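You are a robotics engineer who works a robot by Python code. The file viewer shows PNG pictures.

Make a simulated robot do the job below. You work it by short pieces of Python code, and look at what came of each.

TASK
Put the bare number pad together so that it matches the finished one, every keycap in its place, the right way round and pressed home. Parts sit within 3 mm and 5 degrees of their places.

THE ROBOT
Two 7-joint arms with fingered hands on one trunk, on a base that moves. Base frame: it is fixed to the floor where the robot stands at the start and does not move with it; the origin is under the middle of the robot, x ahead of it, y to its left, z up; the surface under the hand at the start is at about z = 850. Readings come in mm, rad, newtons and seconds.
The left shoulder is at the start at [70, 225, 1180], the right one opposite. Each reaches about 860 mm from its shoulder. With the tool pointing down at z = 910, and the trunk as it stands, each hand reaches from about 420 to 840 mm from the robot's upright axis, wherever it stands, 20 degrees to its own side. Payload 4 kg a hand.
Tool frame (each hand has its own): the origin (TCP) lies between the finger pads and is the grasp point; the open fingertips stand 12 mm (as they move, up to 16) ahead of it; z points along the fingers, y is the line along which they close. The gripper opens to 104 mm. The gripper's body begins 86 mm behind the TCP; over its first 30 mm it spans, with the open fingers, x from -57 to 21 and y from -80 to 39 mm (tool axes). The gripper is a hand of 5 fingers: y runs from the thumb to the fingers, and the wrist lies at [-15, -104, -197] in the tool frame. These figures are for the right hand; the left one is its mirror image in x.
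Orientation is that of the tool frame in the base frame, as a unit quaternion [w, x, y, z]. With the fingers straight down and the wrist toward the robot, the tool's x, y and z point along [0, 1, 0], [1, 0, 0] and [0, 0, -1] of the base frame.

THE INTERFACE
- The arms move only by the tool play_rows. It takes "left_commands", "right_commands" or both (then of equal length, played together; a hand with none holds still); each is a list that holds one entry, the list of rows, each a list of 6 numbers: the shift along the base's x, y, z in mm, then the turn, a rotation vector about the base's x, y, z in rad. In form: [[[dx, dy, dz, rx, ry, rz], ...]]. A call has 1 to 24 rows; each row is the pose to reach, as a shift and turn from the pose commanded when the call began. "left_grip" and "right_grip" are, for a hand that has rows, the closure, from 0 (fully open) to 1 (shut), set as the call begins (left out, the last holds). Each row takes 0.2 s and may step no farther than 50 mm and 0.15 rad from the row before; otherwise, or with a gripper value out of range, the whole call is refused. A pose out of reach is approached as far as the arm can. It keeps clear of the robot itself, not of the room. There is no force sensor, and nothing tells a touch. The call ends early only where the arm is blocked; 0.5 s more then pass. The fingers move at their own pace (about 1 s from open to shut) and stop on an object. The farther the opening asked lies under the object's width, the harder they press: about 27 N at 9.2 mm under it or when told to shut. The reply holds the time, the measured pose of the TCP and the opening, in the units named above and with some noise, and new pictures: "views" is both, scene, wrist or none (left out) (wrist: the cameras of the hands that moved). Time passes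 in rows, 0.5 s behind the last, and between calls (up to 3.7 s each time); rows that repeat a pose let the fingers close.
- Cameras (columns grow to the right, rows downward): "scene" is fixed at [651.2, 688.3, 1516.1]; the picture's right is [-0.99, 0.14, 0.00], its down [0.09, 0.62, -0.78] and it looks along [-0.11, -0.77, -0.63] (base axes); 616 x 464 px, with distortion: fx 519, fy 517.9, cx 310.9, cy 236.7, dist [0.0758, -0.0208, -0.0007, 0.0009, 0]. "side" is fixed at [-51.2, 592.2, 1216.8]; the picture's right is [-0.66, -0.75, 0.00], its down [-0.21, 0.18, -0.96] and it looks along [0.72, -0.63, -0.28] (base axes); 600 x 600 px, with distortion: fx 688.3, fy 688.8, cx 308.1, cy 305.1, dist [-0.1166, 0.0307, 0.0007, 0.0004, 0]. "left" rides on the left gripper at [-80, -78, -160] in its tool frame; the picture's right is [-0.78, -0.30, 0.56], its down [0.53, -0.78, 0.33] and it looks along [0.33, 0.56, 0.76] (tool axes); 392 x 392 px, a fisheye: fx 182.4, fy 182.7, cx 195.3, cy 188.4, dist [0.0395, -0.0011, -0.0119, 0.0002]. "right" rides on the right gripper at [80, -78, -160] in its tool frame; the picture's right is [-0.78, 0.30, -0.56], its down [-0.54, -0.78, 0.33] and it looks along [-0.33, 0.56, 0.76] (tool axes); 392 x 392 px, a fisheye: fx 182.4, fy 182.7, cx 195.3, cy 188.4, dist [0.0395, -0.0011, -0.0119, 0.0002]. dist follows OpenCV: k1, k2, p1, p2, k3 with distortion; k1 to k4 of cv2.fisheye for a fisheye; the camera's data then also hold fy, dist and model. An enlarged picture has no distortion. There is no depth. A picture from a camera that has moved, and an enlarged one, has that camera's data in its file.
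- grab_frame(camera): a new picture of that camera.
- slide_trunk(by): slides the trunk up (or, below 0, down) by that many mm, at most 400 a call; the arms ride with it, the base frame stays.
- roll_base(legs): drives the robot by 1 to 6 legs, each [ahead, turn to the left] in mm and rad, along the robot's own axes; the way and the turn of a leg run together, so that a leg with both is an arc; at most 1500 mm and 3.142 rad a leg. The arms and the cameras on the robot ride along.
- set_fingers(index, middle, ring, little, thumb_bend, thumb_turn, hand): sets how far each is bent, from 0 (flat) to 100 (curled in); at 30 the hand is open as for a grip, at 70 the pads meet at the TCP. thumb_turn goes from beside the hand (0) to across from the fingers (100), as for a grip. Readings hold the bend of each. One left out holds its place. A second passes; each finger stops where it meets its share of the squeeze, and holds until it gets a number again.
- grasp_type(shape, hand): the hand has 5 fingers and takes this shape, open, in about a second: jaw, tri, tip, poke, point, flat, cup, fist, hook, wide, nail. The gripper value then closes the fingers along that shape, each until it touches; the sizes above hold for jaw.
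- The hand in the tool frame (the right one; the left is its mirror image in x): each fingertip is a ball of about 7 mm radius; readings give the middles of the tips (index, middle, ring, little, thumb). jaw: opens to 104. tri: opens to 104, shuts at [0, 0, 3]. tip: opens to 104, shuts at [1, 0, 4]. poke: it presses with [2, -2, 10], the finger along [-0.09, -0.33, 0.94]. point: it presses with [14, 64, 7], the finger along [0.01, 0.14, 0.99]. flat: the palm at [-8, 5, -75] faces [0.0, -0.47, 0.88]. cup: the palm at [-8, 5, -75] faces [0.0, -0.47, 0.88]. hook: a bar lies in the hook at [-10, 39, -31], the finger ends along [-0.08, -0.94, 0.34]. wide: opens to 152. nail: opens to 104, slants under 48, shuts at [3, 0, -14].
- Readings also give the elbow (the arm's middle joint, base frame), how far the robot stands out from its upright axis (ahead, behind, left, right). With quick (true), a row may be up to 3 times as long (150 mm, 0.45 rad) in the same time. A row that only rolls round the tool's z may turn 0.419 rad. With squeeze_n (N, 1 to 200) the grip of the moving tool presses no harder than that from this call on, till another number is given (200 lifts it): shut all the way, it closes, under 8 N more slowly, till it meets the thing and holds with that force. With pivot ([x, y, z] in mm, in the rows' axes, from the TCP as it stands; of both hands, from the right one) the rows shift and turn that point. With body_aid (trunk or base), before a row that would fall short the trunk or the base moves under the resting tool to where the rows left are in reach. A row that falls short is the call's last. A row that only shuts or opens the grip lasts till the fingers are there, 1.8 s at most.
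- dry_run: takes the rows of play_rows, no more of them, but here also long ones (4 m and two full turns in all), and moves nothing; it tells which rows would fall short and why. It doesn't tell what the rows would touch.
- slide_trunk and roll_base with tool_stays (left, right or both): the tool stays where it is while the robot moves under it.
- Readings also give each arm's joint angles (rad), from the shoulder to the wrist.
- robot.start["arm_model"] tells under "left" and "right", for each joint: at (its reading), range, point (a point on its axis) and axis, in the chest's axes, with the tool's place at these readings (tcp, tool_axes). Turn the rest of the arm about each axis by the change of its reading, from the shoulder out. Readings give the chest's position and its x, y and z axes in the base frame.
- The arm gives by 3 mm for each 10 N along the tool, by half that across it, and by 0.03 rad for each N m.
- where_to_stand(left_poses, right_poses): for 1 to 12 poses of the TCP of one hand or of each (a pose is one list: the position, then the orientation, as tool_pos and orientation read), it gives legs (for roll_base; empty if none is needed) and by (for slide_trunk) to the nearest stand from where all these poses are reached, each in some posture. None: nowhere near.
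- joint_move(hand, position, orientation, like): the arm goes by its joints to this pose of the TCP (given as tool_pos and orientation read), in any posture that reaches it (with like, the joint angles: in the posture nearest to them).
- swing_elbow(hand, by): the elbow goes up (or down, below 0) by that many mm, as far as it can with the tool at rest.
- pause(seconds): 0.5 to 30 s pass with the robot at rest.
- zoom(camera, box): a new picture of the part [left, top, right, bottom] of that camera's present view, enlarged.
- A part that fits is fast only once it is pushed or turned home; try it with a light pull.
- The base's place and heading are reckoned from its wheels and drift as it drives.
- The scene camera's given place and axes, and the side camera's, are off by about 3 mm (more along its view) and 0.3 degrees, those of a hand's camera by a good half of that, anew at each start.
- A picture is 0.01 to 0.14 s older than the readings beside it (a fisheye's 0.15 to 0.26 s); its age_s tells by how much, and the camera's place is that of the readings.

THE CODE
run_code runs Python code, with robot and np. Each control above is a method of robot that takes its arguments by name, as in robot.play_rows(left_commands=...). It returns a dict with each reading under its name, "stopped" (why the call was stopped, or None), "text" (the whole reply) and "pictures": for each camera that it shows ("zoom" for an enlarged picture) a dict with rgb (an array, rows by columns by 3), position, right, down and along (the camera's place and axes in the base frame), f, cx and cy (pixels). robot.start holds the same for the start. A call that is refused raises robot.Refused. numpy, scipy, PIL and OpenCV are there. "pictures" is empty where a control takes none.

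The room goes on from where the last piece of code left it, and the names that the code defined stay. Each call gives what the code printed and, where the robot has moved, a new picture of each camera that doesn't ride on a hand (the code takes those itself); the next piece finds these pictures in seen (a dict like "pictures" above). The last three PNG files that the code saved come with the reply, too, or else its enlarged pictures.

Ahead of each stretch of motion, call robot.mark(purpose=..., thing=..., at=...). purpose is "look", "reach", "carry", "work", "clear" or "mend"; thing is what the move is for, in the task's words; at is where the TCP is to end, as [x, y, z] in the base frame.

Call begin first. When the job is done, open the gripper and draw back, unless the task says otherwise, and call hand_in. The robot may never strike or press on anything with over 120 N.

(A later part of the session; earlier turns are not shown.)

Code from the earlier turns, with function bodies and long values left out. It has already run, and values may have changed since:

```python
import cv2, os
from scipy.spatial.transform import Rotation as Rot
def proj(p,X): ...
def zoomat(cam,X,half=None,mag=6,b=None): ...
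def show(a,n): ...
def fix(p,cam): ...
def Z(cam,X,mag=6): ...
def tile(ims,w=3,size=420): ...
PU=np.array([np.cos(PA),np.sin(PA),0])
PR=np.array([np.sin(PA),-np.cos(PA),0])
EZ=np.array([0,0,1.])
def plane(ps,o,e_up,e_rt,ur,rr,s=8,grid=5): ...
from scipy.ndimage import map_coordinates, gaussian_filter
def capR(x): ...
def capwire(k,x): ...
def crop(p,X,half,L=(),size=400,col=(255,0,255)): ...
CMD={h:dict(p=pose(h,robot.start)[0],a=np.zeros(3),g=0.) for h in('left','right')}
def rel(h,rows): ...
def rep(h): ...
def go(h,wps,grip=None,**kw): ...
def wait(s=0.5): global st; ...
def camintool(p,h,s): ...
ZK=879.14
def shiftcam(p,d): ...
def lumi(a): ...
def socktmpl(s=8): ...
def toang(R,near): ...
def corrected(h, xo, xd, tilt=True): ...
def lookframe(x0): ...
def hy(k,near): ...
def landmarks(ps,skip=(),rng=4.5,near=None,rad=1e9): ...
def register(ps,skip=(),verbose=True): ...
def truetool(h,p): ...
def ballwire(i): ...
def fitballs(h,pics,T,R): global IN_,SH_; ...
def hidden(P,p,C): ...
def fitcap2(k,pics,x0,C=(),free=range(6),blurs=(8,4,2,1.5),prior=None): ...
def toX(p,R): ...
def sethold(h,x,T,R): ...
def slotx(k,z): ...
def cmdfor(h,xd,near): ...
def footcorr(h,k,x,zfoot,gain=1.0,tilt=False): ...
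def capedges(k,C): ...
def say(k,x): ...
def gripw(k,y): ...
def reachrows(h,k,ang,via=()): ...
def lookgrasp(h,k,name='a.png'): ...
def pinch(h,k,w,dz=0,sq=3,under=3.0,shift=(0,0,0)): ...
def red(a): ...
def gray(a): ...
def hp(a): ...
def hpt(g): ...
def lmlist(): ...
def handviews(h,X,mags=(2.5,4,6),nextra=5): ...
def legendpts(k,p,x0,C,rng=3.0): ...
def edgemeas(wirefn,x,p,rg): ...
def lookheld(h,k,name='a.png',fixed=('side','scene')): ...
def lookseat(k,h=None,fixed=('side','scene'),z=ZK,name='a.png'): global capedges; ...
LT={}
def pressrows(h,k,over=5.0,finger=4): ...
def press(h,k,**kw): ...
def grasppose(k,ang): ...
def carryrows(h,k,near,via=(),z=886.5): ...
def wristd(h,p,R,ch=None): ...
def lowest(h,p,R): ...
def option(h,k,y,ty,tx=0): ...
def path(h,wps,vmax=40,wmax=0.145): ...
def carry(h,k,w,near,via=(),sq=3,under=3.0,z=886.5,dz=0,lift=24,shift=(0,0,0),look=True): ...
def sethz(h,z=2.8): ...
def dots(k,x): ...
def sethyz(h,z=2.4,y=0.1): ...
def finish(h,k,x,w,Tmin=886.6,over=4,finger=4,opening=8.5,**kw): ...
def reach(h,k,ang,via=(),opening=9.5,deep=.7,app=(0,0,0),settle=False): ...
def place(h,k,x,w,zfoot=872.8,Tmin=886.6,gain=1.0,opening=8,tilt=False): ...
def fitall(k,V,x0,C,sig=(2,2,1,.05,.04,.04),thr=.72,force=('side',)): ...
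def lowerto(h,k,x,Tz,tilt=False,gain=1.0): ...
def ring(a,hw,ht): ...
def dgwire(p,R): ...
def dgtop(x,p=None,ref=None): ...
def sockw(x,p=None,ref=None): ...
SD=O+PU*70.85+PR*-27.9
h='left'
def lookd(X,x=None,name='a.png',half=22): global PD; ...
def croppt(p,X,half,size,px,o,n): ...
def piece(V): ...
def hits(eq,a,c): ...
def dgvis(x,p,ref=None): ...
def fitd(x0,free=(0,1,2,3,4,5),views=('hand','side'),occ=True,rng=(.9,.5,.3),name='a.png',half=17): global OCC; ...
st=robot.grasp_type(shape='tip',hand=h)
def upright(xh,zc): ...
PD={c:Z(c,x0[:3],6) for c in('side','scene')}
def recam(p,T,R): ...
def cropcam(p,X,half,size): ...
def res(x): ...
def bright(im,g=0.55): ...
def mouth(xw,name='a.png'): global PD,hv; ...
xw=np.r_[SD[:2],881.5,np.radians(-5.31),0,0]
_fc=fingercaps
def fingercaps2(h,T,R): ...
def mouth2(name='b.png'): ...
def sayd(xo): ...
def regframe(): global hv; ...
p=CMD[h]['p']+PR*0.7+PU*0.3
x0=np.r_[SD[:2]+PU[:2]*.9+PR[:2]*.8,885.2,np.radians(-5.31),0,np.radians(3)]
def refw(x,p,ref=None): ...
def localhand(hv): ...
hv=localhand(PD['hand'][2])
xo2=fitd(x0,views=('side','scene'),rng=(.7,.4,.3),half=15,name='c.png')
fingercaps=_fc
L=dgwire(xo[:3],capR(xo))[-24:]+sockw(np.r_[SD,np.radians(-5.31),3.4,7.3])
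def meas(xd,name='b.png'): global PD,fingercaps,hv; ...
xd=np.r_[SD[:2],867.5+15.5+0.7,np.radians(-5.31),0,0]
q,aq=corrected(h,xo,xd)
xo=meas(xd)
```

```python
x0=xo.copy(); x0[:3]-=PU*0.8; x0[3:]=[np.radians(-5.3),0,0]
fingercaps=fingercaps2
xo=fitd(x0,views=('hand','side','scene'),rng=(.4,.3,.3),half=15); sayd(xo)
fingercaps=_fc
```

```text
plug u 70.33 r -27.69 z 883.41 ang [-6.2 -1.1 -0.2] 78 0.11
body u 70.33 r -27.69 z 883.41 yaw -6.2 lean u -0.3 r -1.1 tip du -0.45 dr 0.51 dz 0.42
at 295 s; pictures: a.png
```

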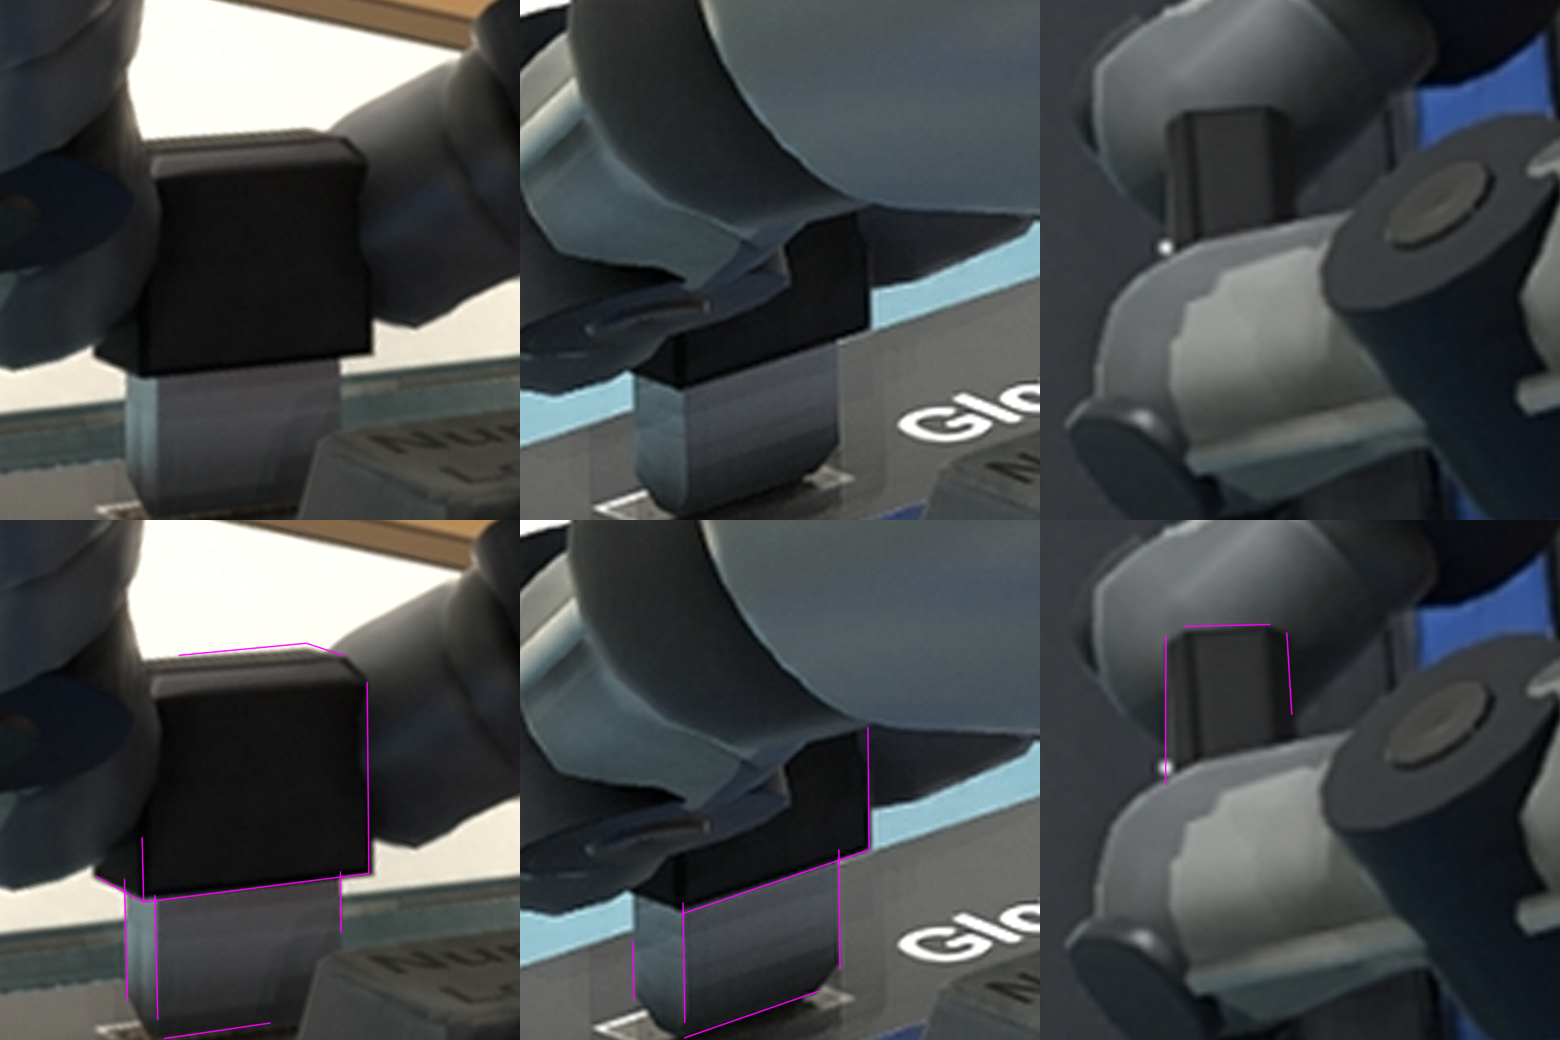

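```python
p=CMD[h]['p']+PU*0.4-PR*0.4
go(h,[(p-EZ*0.4,None),(p-EZ*3.2,None,1.4)]); wait()
xd=np.r_[SD[:2],xo[2]-3.0,np.radians(-5.6),0,0]
xo=meas(xd)
```

```text
left t 295.5 [540.7 -55.1 885.2] err [-0.5  1.6  1.5] [-0.51 -0.09 -0.09] w 9.7 idx [-1.1 11.1  3.2] th [ -0.2 -14.1   2.8]
hand shift -0.4 -0.5 66.1
plug u 70.70 r -28.18 z 880.44 ang [-6.   1.  -3.1] 73 0.1
body u 70.70 r -28.18 z 880.44 yaw -6.0 lean u -3.0 r 1.3 tip du 0.65 dr -0.63 dz -2.54
at 296 s; pictures: scene, side, b.png
```

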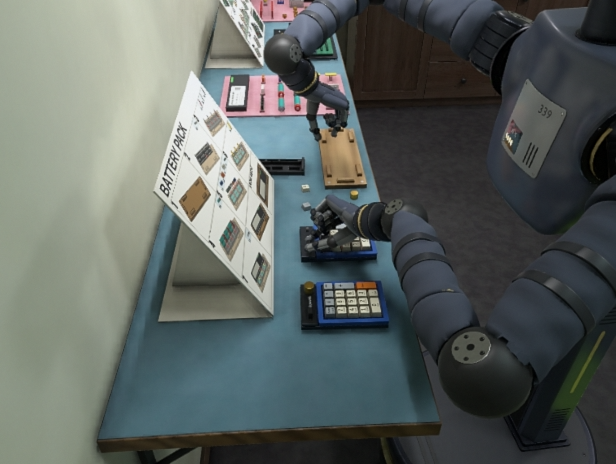

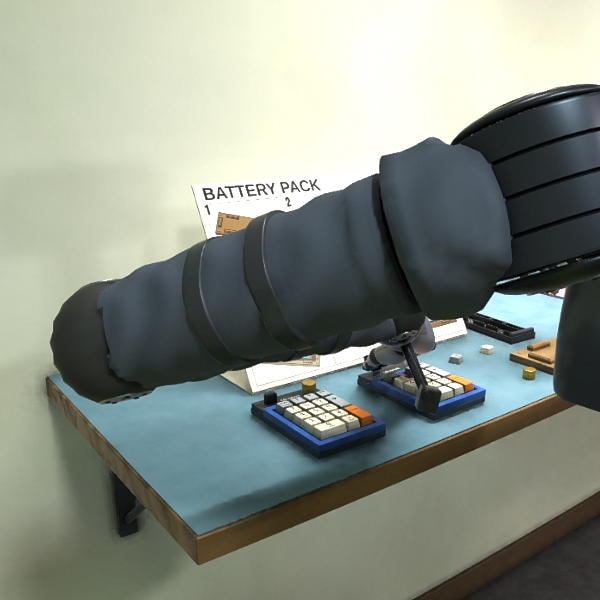

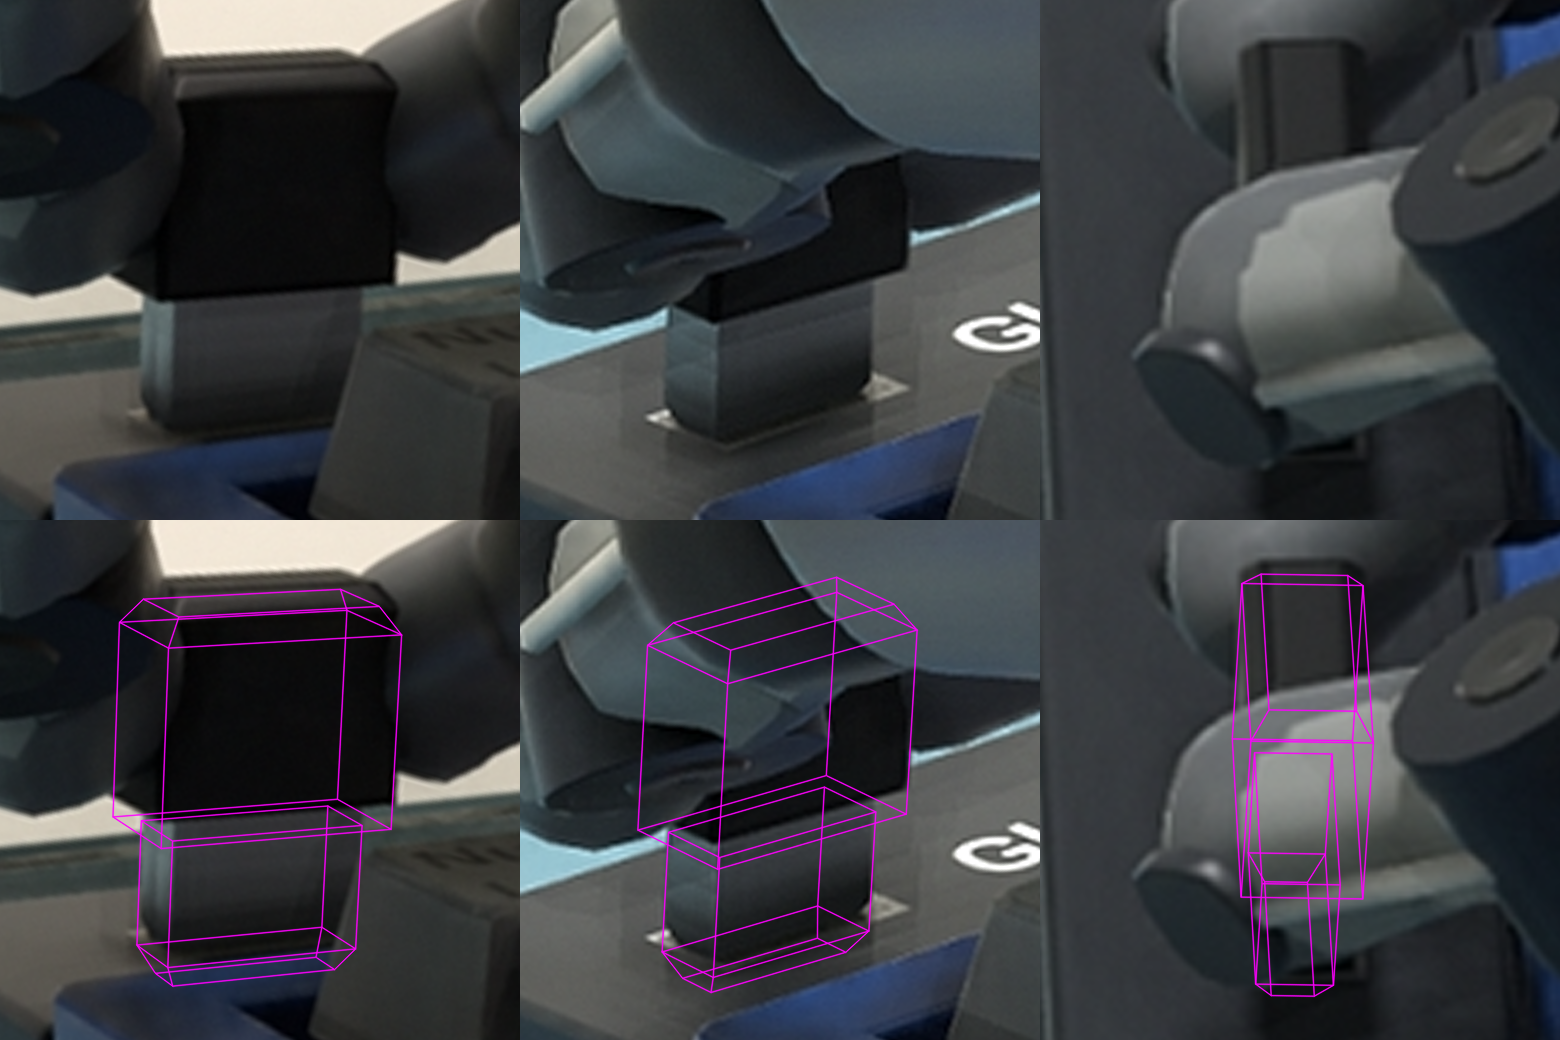

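```python
x0=np.r_[SD[:2]-PR[:2]*.4,882.0,np.radians(-5.8),np.radians(1.5),np.radians(-1)]
fingercaps=fingercaps2
xo=fitd(x0,views=('hand','side','scene'),rng=(.5,.3,.3),half=15); sayd(xo)
xo2=fitd(x0,views=('side','scene'),rng=(.5,.3,.3),half=15,name='c.png'); sayd(xo2)
fingercaps=_fc
L=dgwire(xo[:3],capR(xo))[-24:]+sockw(np.r_[SD,np.radians(-5.31),3.4,7.3])
show(tile([bright(crop(p,SD+EZ*3,10,L_,700),.6) for L_ in((),L) for p in(hv,PD['side'])],2,700),'b.png')
```

```text
plug u 70.77 r -28.19 z 881.84 ang [-6.5 -0.2 -3.5] 73 0.09
body u 70.77 r -28.19 z 881.84 yaw -6.5 lean u -3.5 r 0.1 tip du 0.87 dr -0.31 dz -1.13
plug u 70.66 r -28.25 z 881.98 ang [-5.9  0.1 -3.4] 33 0.05
body u 70.66 r -28.25 z 881.98 yaw -5.9 lean u -3.4 r 0.5 tip du 0.73 dr -0.47 dz -0.99
at 296 s; pictures: a.png, c.png, b.png
```

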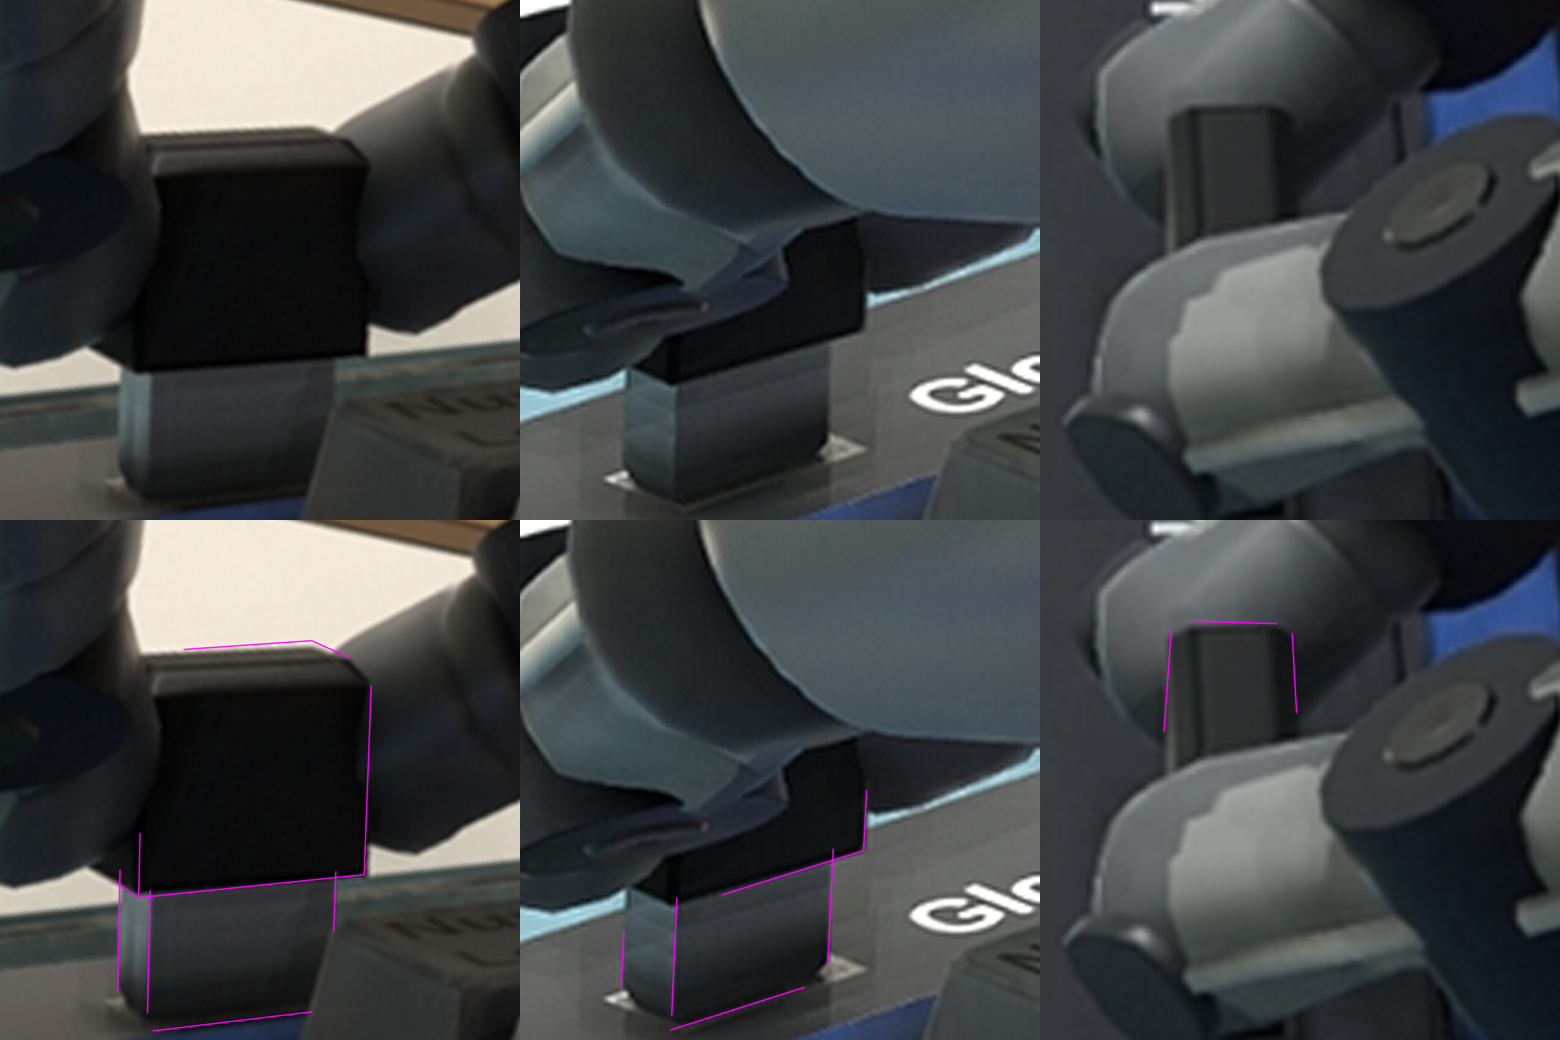

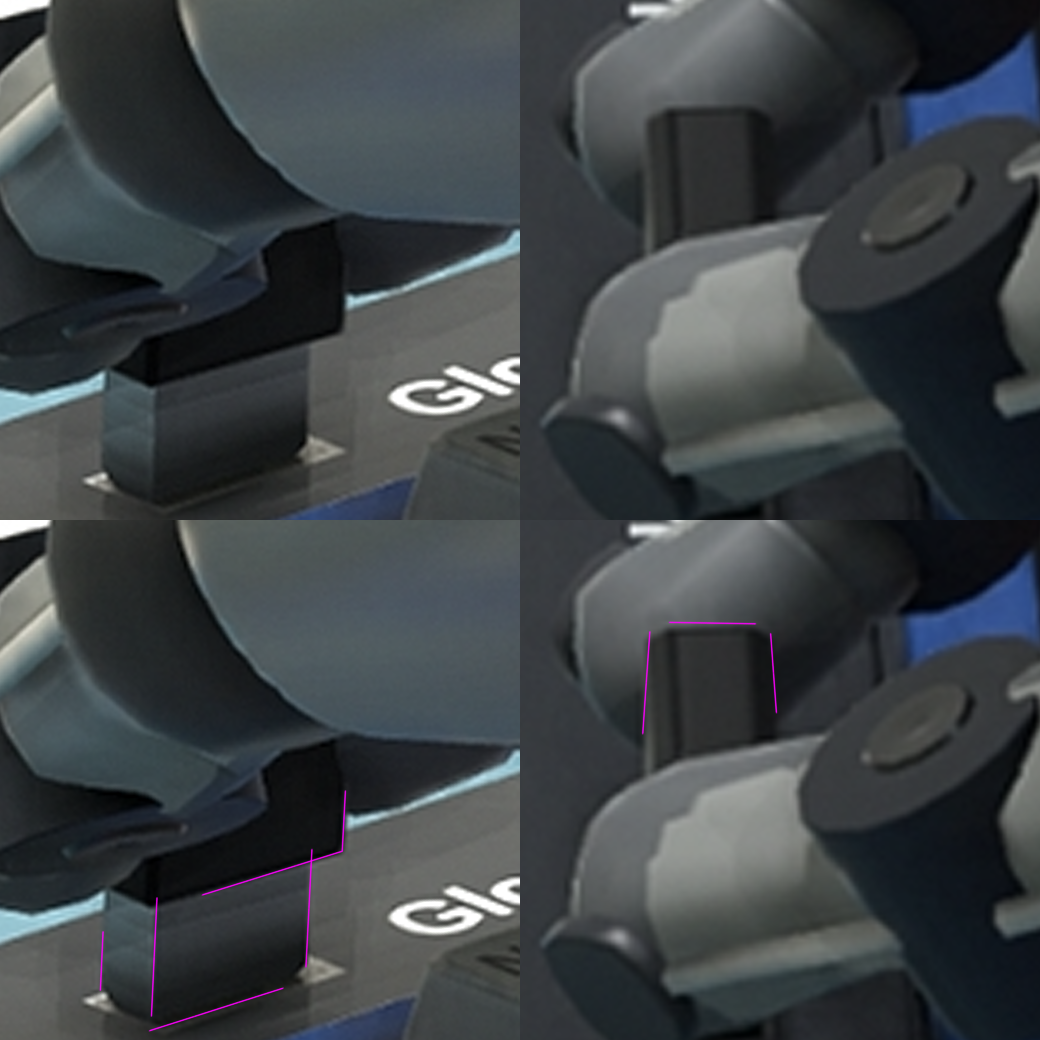

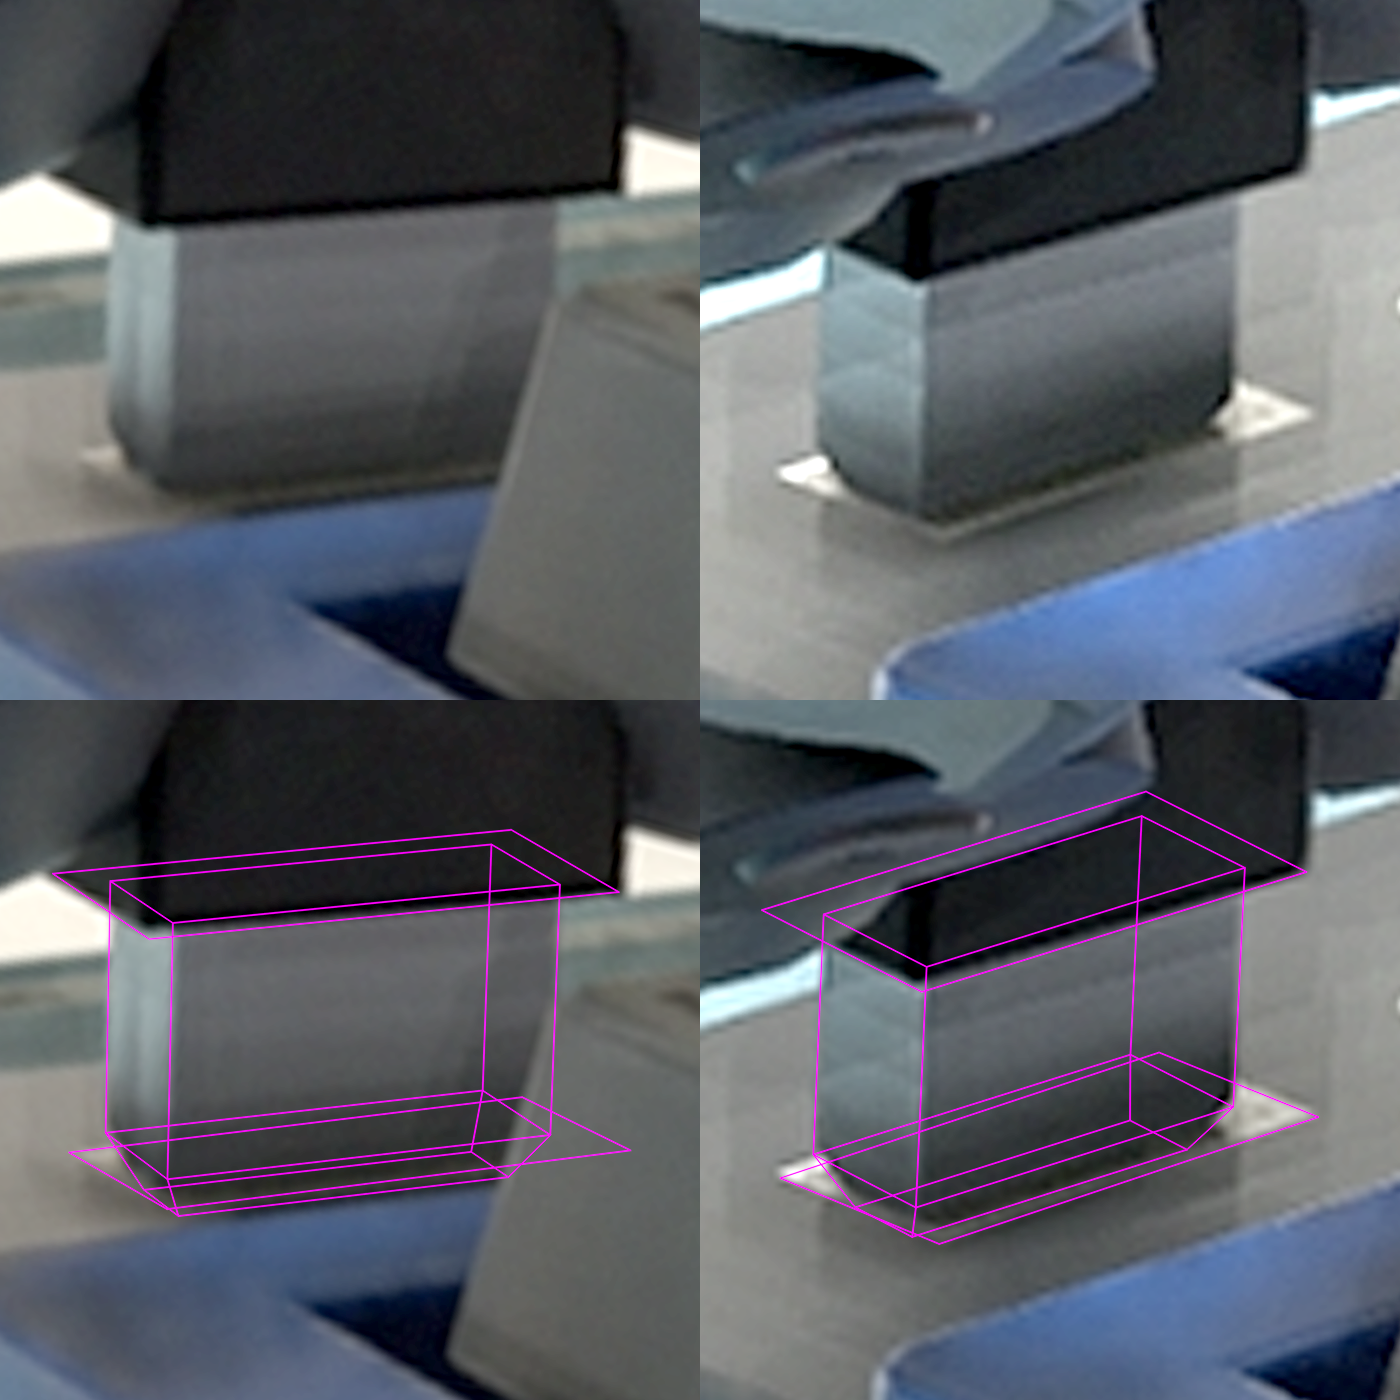

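```python
robot.mark(purpose='work',thing='USB plug',at=(CMD[h]['p']-EZ*7).round().tolist())
p=CMD[h]['p']
go(h,[(p+PU*0.5+PR*0.4,None),(p+PU*0.5+PR*0.65-EZ*2.5,None,1.3)],grip=0,squeeze_n=15); wait()
xd=np.r_[SD[:2]+PU[:2]*.3,881.5,np.radians(-5.8),0,np.radians(-1)]
xo=meas(xd)
```

```text
left t 297.1 [542.5 -57.1 881.2] err [ 0.9  0.3 -0. ] [-0.72 -0.13 -0.2 ] w 7.8 idx [-2.7  9.1  3.9] th [  5.7 -12.4   1.8]
hand shift -2.0 -0.8 93.5
plug u 70.85 r -27.20 z 880.98 ang [-9.  -2.5 -3.1] 44 0.08
body u 70.85 r -27.20 z 880.98 yaw -9.0 lean u -3.3 r -2.2 tip du 0.91 dr 1.31 dz -1.98
at 298 s; pictures: scene, side, b.png
```

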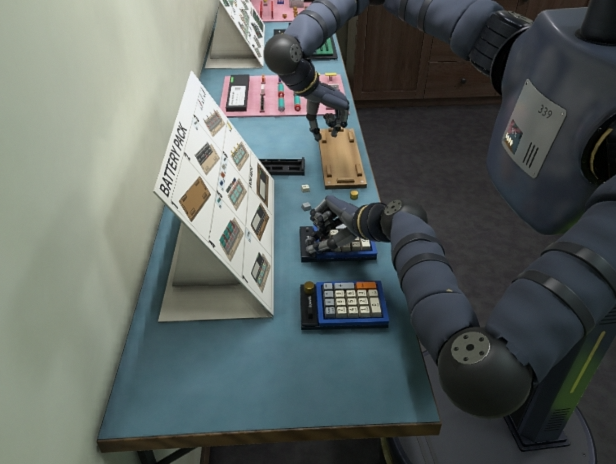

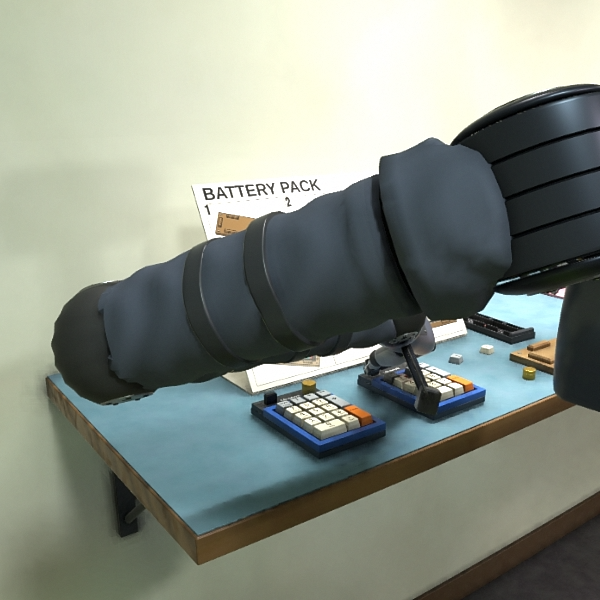

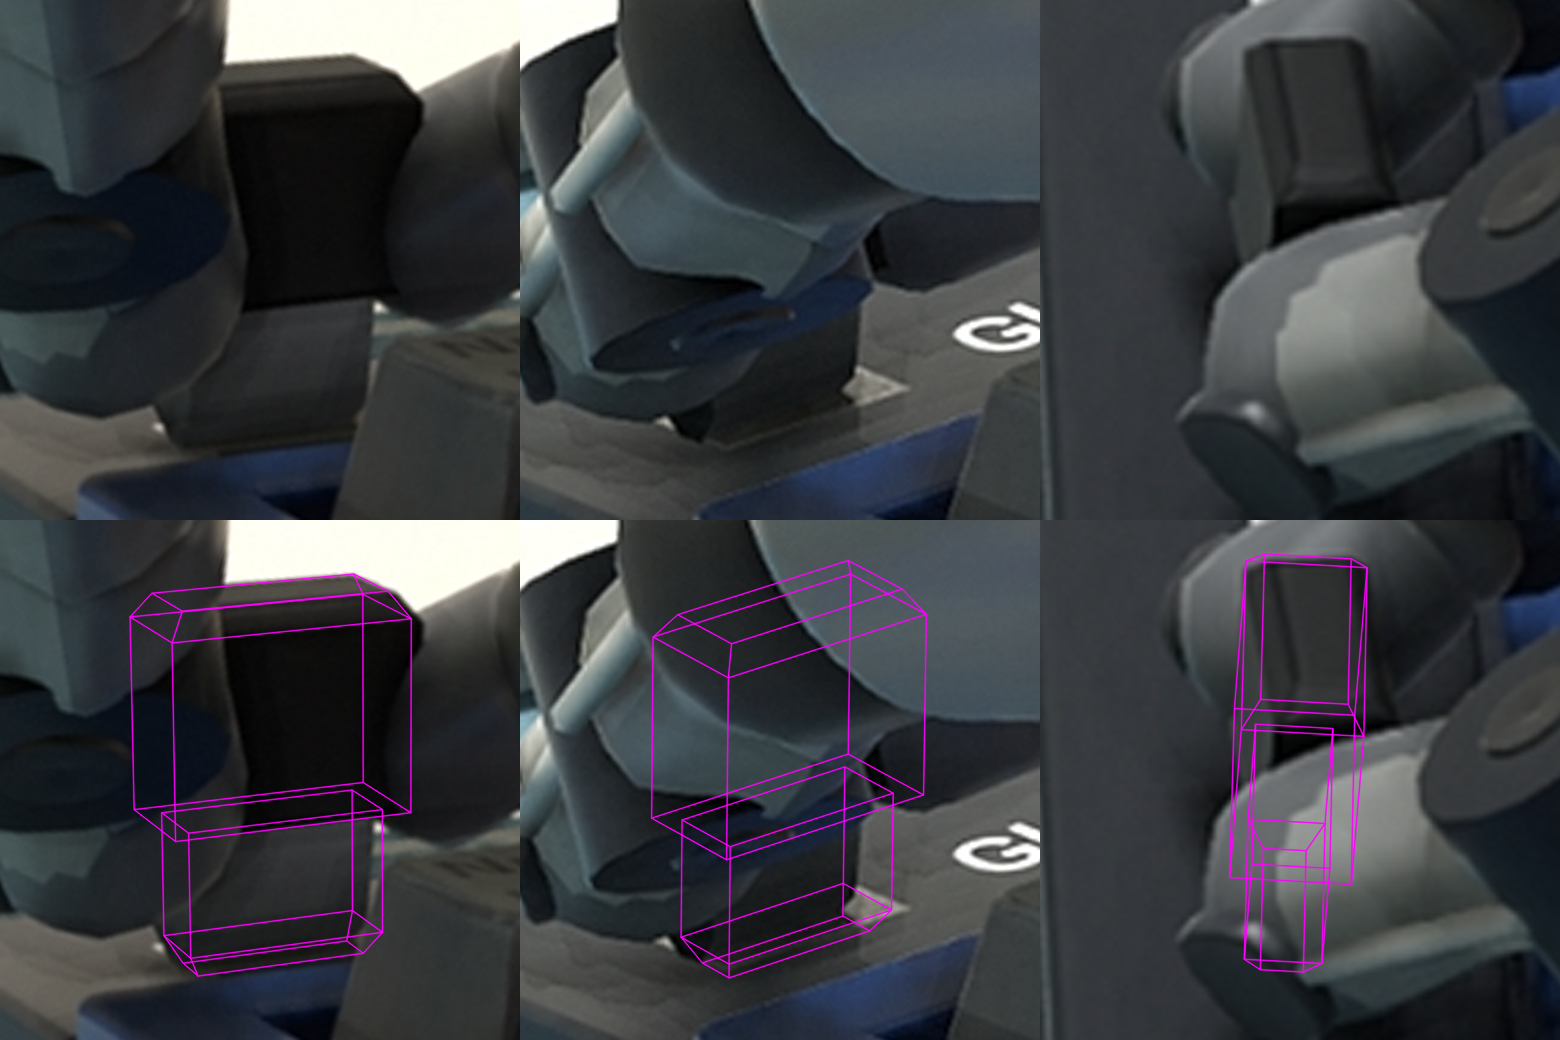

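```python
fingercaps=fingercaps2
best=[]
for yw in(-3,2):
  for ln in(-6,-9):
    x0=np.r_[SD[:2]-PU[:2]*.6,882.0,np.radians(yw),0,np.radians(ln)]
    x=fitd(x0,views=('hand','side','scene'),rng=(.8,.5,.3),half=15); sayd(x); best.append(x)
fingercaps=_fc
xo=best[-1]
L=dgwire(xo[:3],capR(xo))+sockw(np.r_[SD,np.radians(-5.31),3.4,7.3])
show(tile([bright(crop(p,SD+EZ*9,15,L_,600),.6) for L_ in((),L) for p in(hv,PD['side'],PD['scene'])],3,600),'a.png')
print(st['text'][:1500])
```

```text
plug u 70.54 r -27.34 z 881.07 ang [-6.8 -1.6 -2.8] 45 0.07
body u 70.54 r -27.34 z 881.07 yaw -6.8 lean u -2.9 r -1.3 tip du 0.47 dr 0.91 dz -1.90
plug u 70.10 r -27.52 z 881.19 ang [-1.8  0.  -4.8] 45 0.09
body u 70.10 r -27.52 z 881.19 yaw -1.8 lean u -4.7 r 0.5 tip du 0.53 dr 0.26 dz -1.76
plug u 70.06 r -27.37 z 881.18 ang [-1.4  0.6 -5.1] 44 0.08
body u 70.06 r -27.37 z 881.18 yaw -1.4 lean u -5.1 r 1.1 tip du 0.58 dr 0.23 dz -1.75
plug u 70.15 r -27.26 z 881.22 ang [-1.4  0.6 -6.8] 42 0.07
body u 70.15 r -27.26 z 881.22 yaw -1.4 lean u -6.7 r 1.2 tip du 1.11 dr 0.31 dz -1.67
t: 297.6
left_tool_pos: [541.9, -56.6, 883.0]
left_orientation: [0.031, 0.894, -0.057, 0.443]
left_grip_width: 9.1
left_shape: tip
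left_bend: [68.0, 100.0, 100.0, 100.0, 65.0, 99.0]
left_fingertips: [[-2.6, 9.8, 3.6], [8.5, -1.4, -59.7], [25.0, -4.4, -66.2], [36.4, -4.4, -70.1], [-5.1, -13.1, 3.1]]
left_joint angles: [1.14, 0.532, -1.684, 2.143, 0.134, -0.841, 0.035]
left_elbow: [416.5, 376.0, 1043.9]
right_tool_pos: [465.1, -334.8, 959.4]
right_orientation: [0.002, 0.806, -0.592, 0.002]
right_grip_width: 21.8
right_shape: tip
right_bend: [59.0, 93.0, 95.0, 96.0, 62.0, 100.0]
right_fingertips: [[-0.6, 20.3, 4.0], [-8.3, -3.9, -47.0], [-25.1, -7.2, -54.8], [-37.0, -8.1, -62.0], [0.3, -20.1, 3.1]]
right_joint angles: [1.922, 0.995, -2.063, 1.859, -1.133, 1.904, 0.518]
right_elbow: [337.1, -489.8, 1225.9]
trunk travel left (down, up): [-666.0, 274.0]
robot x, y, heading: [80.5, 1.1, 0.0]
stands out: [544.0, 270.0, 440.0, 569.0]
chest position: [80.1, -0.6, 1169.3]
chest axes: [[1.0, 0.0009, 0.0], [-0.0009, 1.0, -0.0001], [0.0, 0.0001, 1.0]]
at 298 s; pictures: a.png
```

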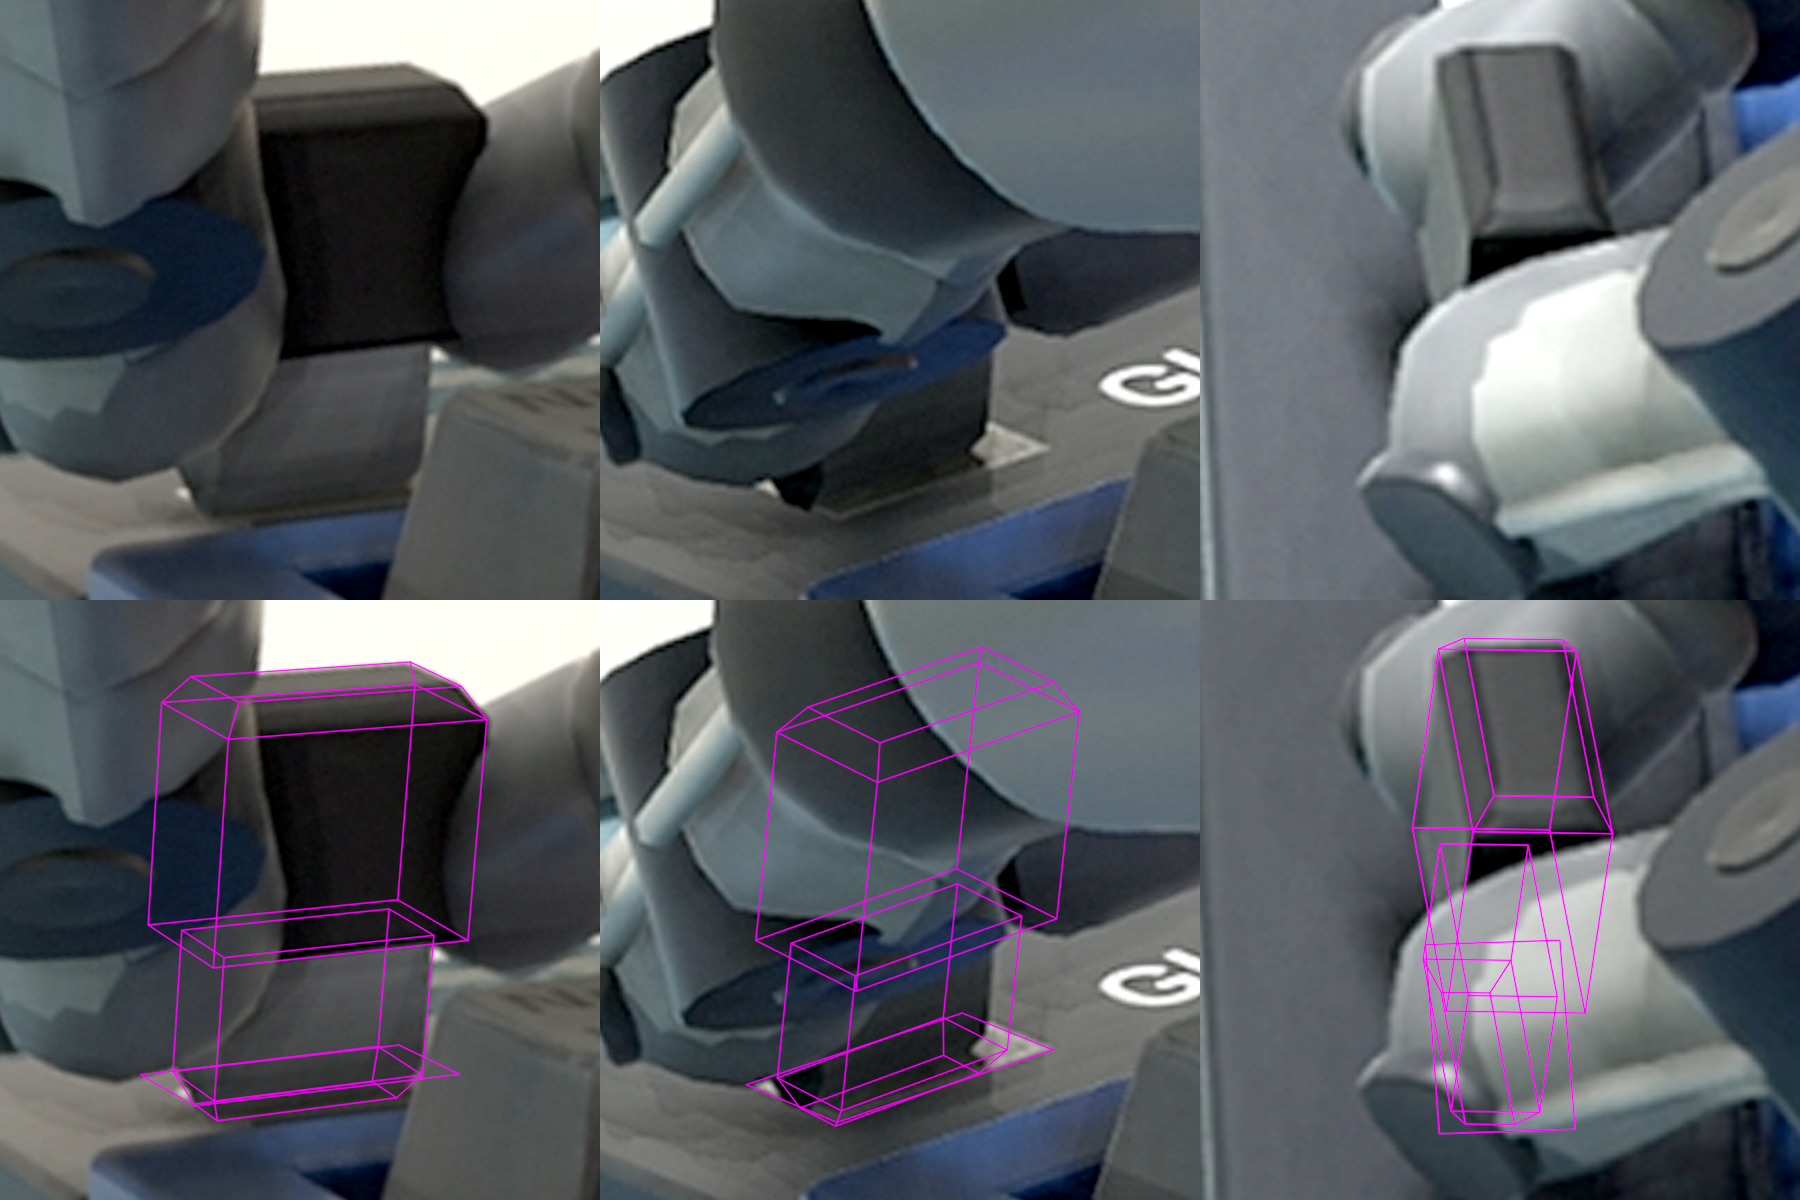

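```python
def cutview(ps):
    ims=[]
    for p in ps:
        im=np.mean([plane(q,SD,PU,PR,(-6,6),(-10,10),40,0) for q in (p if isinstance(p,list) else [p])],0).astype(np.uint8); im=bright(im,.6)
        for r in range(-9,10): cv2.line(im,(400+40*r,0),(400+40*r,12),(255,255,0),1); cv2.putText(im,str(r),(394+40*r,26),0,.4,(255,255,0),1)
        for u in range(-5,6): cv2.line(im,(0,240-40*u),(12,240-40*u),(255,255,0),1); cv2.putText(im,str(u),(14,244-40*u),0,.4,(255,255,0),1)
        for a in(-1,1):
            for b in(-1,1): cv2.circle(im,(int(400+a*6.4*40),int(240+b*2.65*40)),3,(255,0,255),-1)
        ims.append(im)
    return ims
ims=cutview([[Z('side',SD,8) for i in range(3)]])
robot.mark(purpose='mend',thing='USB plug',at=(CMD[h]['p']+EZ*4).round().tolist())
p=CMD[h]['p']
go(h,[(p+EZ*1.5,None),(p+EZ*4.5,None,1.5)],grip=8,squeeze_n=3); wait(); rep(h)
Xc=SD+EZ*9
T,R,B=lookd(Xc,None,half=16,name='a.png')
show(ims[0],'b.png')
```

```text
left t 298.7 [542.4 -57.4 885.9] err [0.8 0.  0.2] [-0.41 -0.1  -0.04] w 8.2 idx [-0.7 11.5  4.7] th [ -1.3 -14.2   3.8]
left t 299.2 [542.5 -57.4 885.8] err [0.9 0.  0.1] [-0.41 -0.1  -0.04] w 9.4 idx [-0.9 11.1  4.1] th [ -1.3 -14.2   3.8]
NO landmarks
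true TCP [540.66 -55.63 885.02] off [-0.95  1.79 -0.72] rot [-0.63 -0.05 -0.09]
at 299 s; pictures: scene, side, a.png, b.png
```

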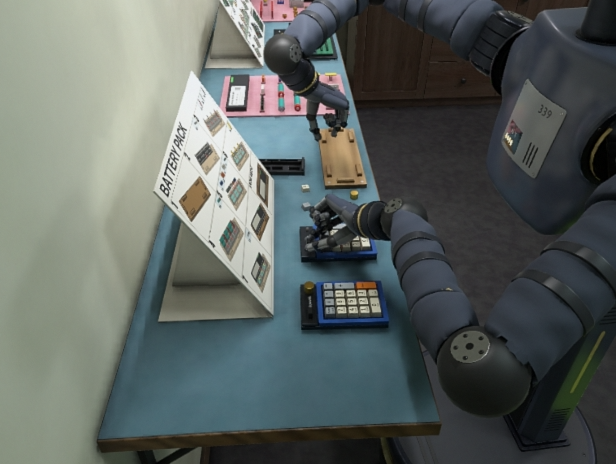

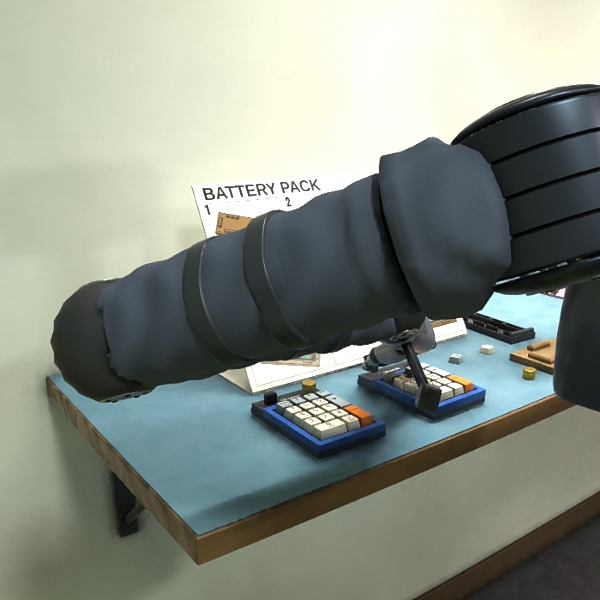

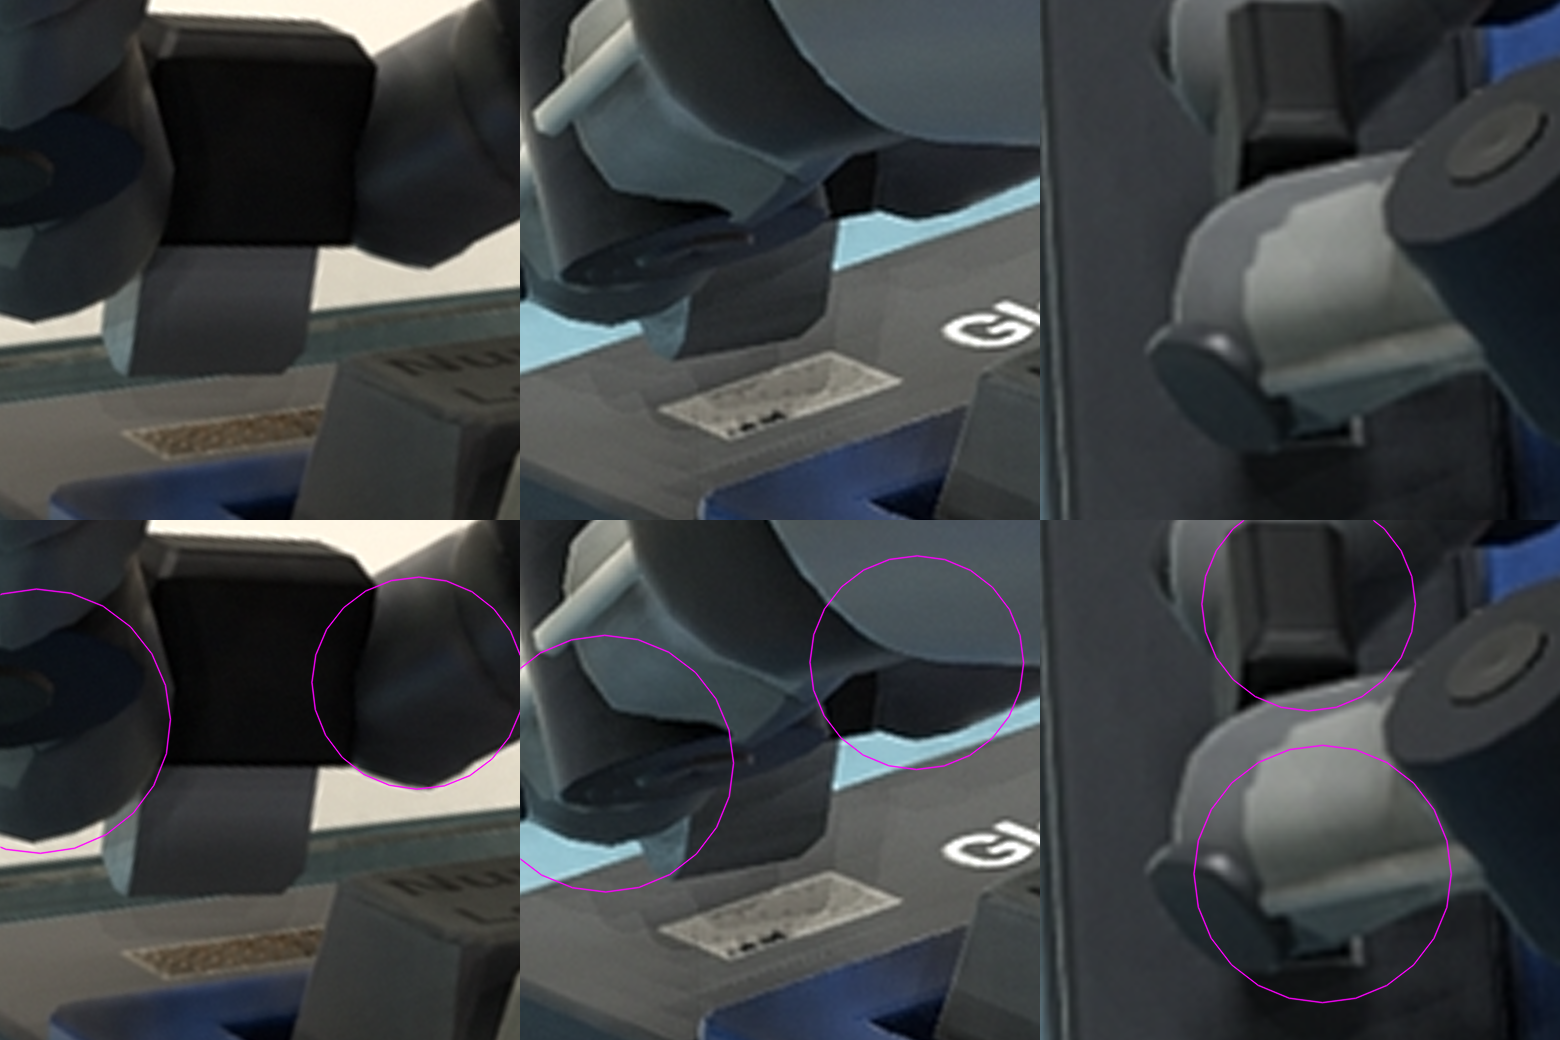

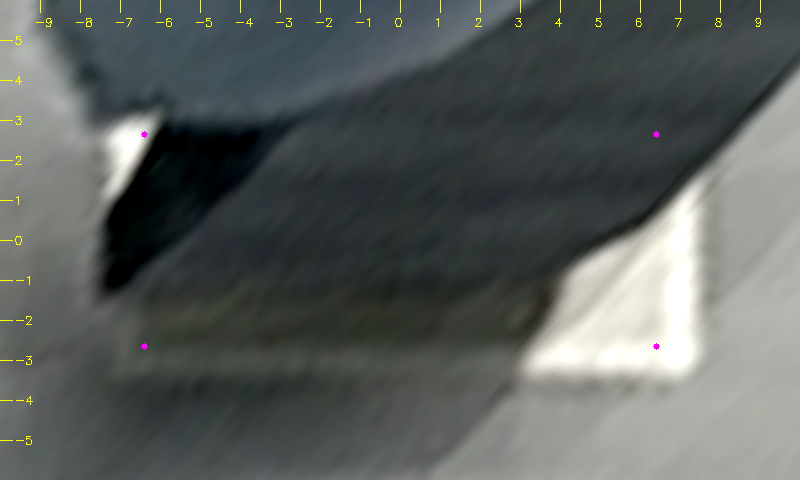

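```python
xd=np.r_[SD[:2]+PU[:2]*.6-PR[:2]*.4,886.0,np.radians(-4),np.radians(4.5),np.radians(-5)]
xo=meas(xd)
xo=meas(xo)
ft=np.array(st[h+'_fingertips']); Tt,Rt=LT[h]
print([capR(xo).inv().apply(Rt.apply(ft[i])+Tt-xo[:3]).round(1) for i in(0,4)])
```

```text
hand shift -0.6 0.2 102.7
plug u 71.74 r -28.32 z 886.40 ang [-4.7  6.6 -6.1] 56 0.09
body u 71.74 r -28.32 z 886.40 yaw -4.7 lean u -5.4 r 7.1 tip du 2.36 dr -2.33 dz 3.59
hand shift -0.6 0.2 102.7
plug u 71.74 r -28.32 z 886.39 ang [-4.8  6.5 -6.2] 56 0.07
body u 71.74 r -28.32 z 886.39 yaw -4.8 lean u -5.5 r 7.0 tip du 2.38 dr -2.32 dz 3.58
[array([ -0.6, -12.2,  -1.4]), array([-0.1, 12.9, -4.7])]
at 299 s; pictures: b.png
```

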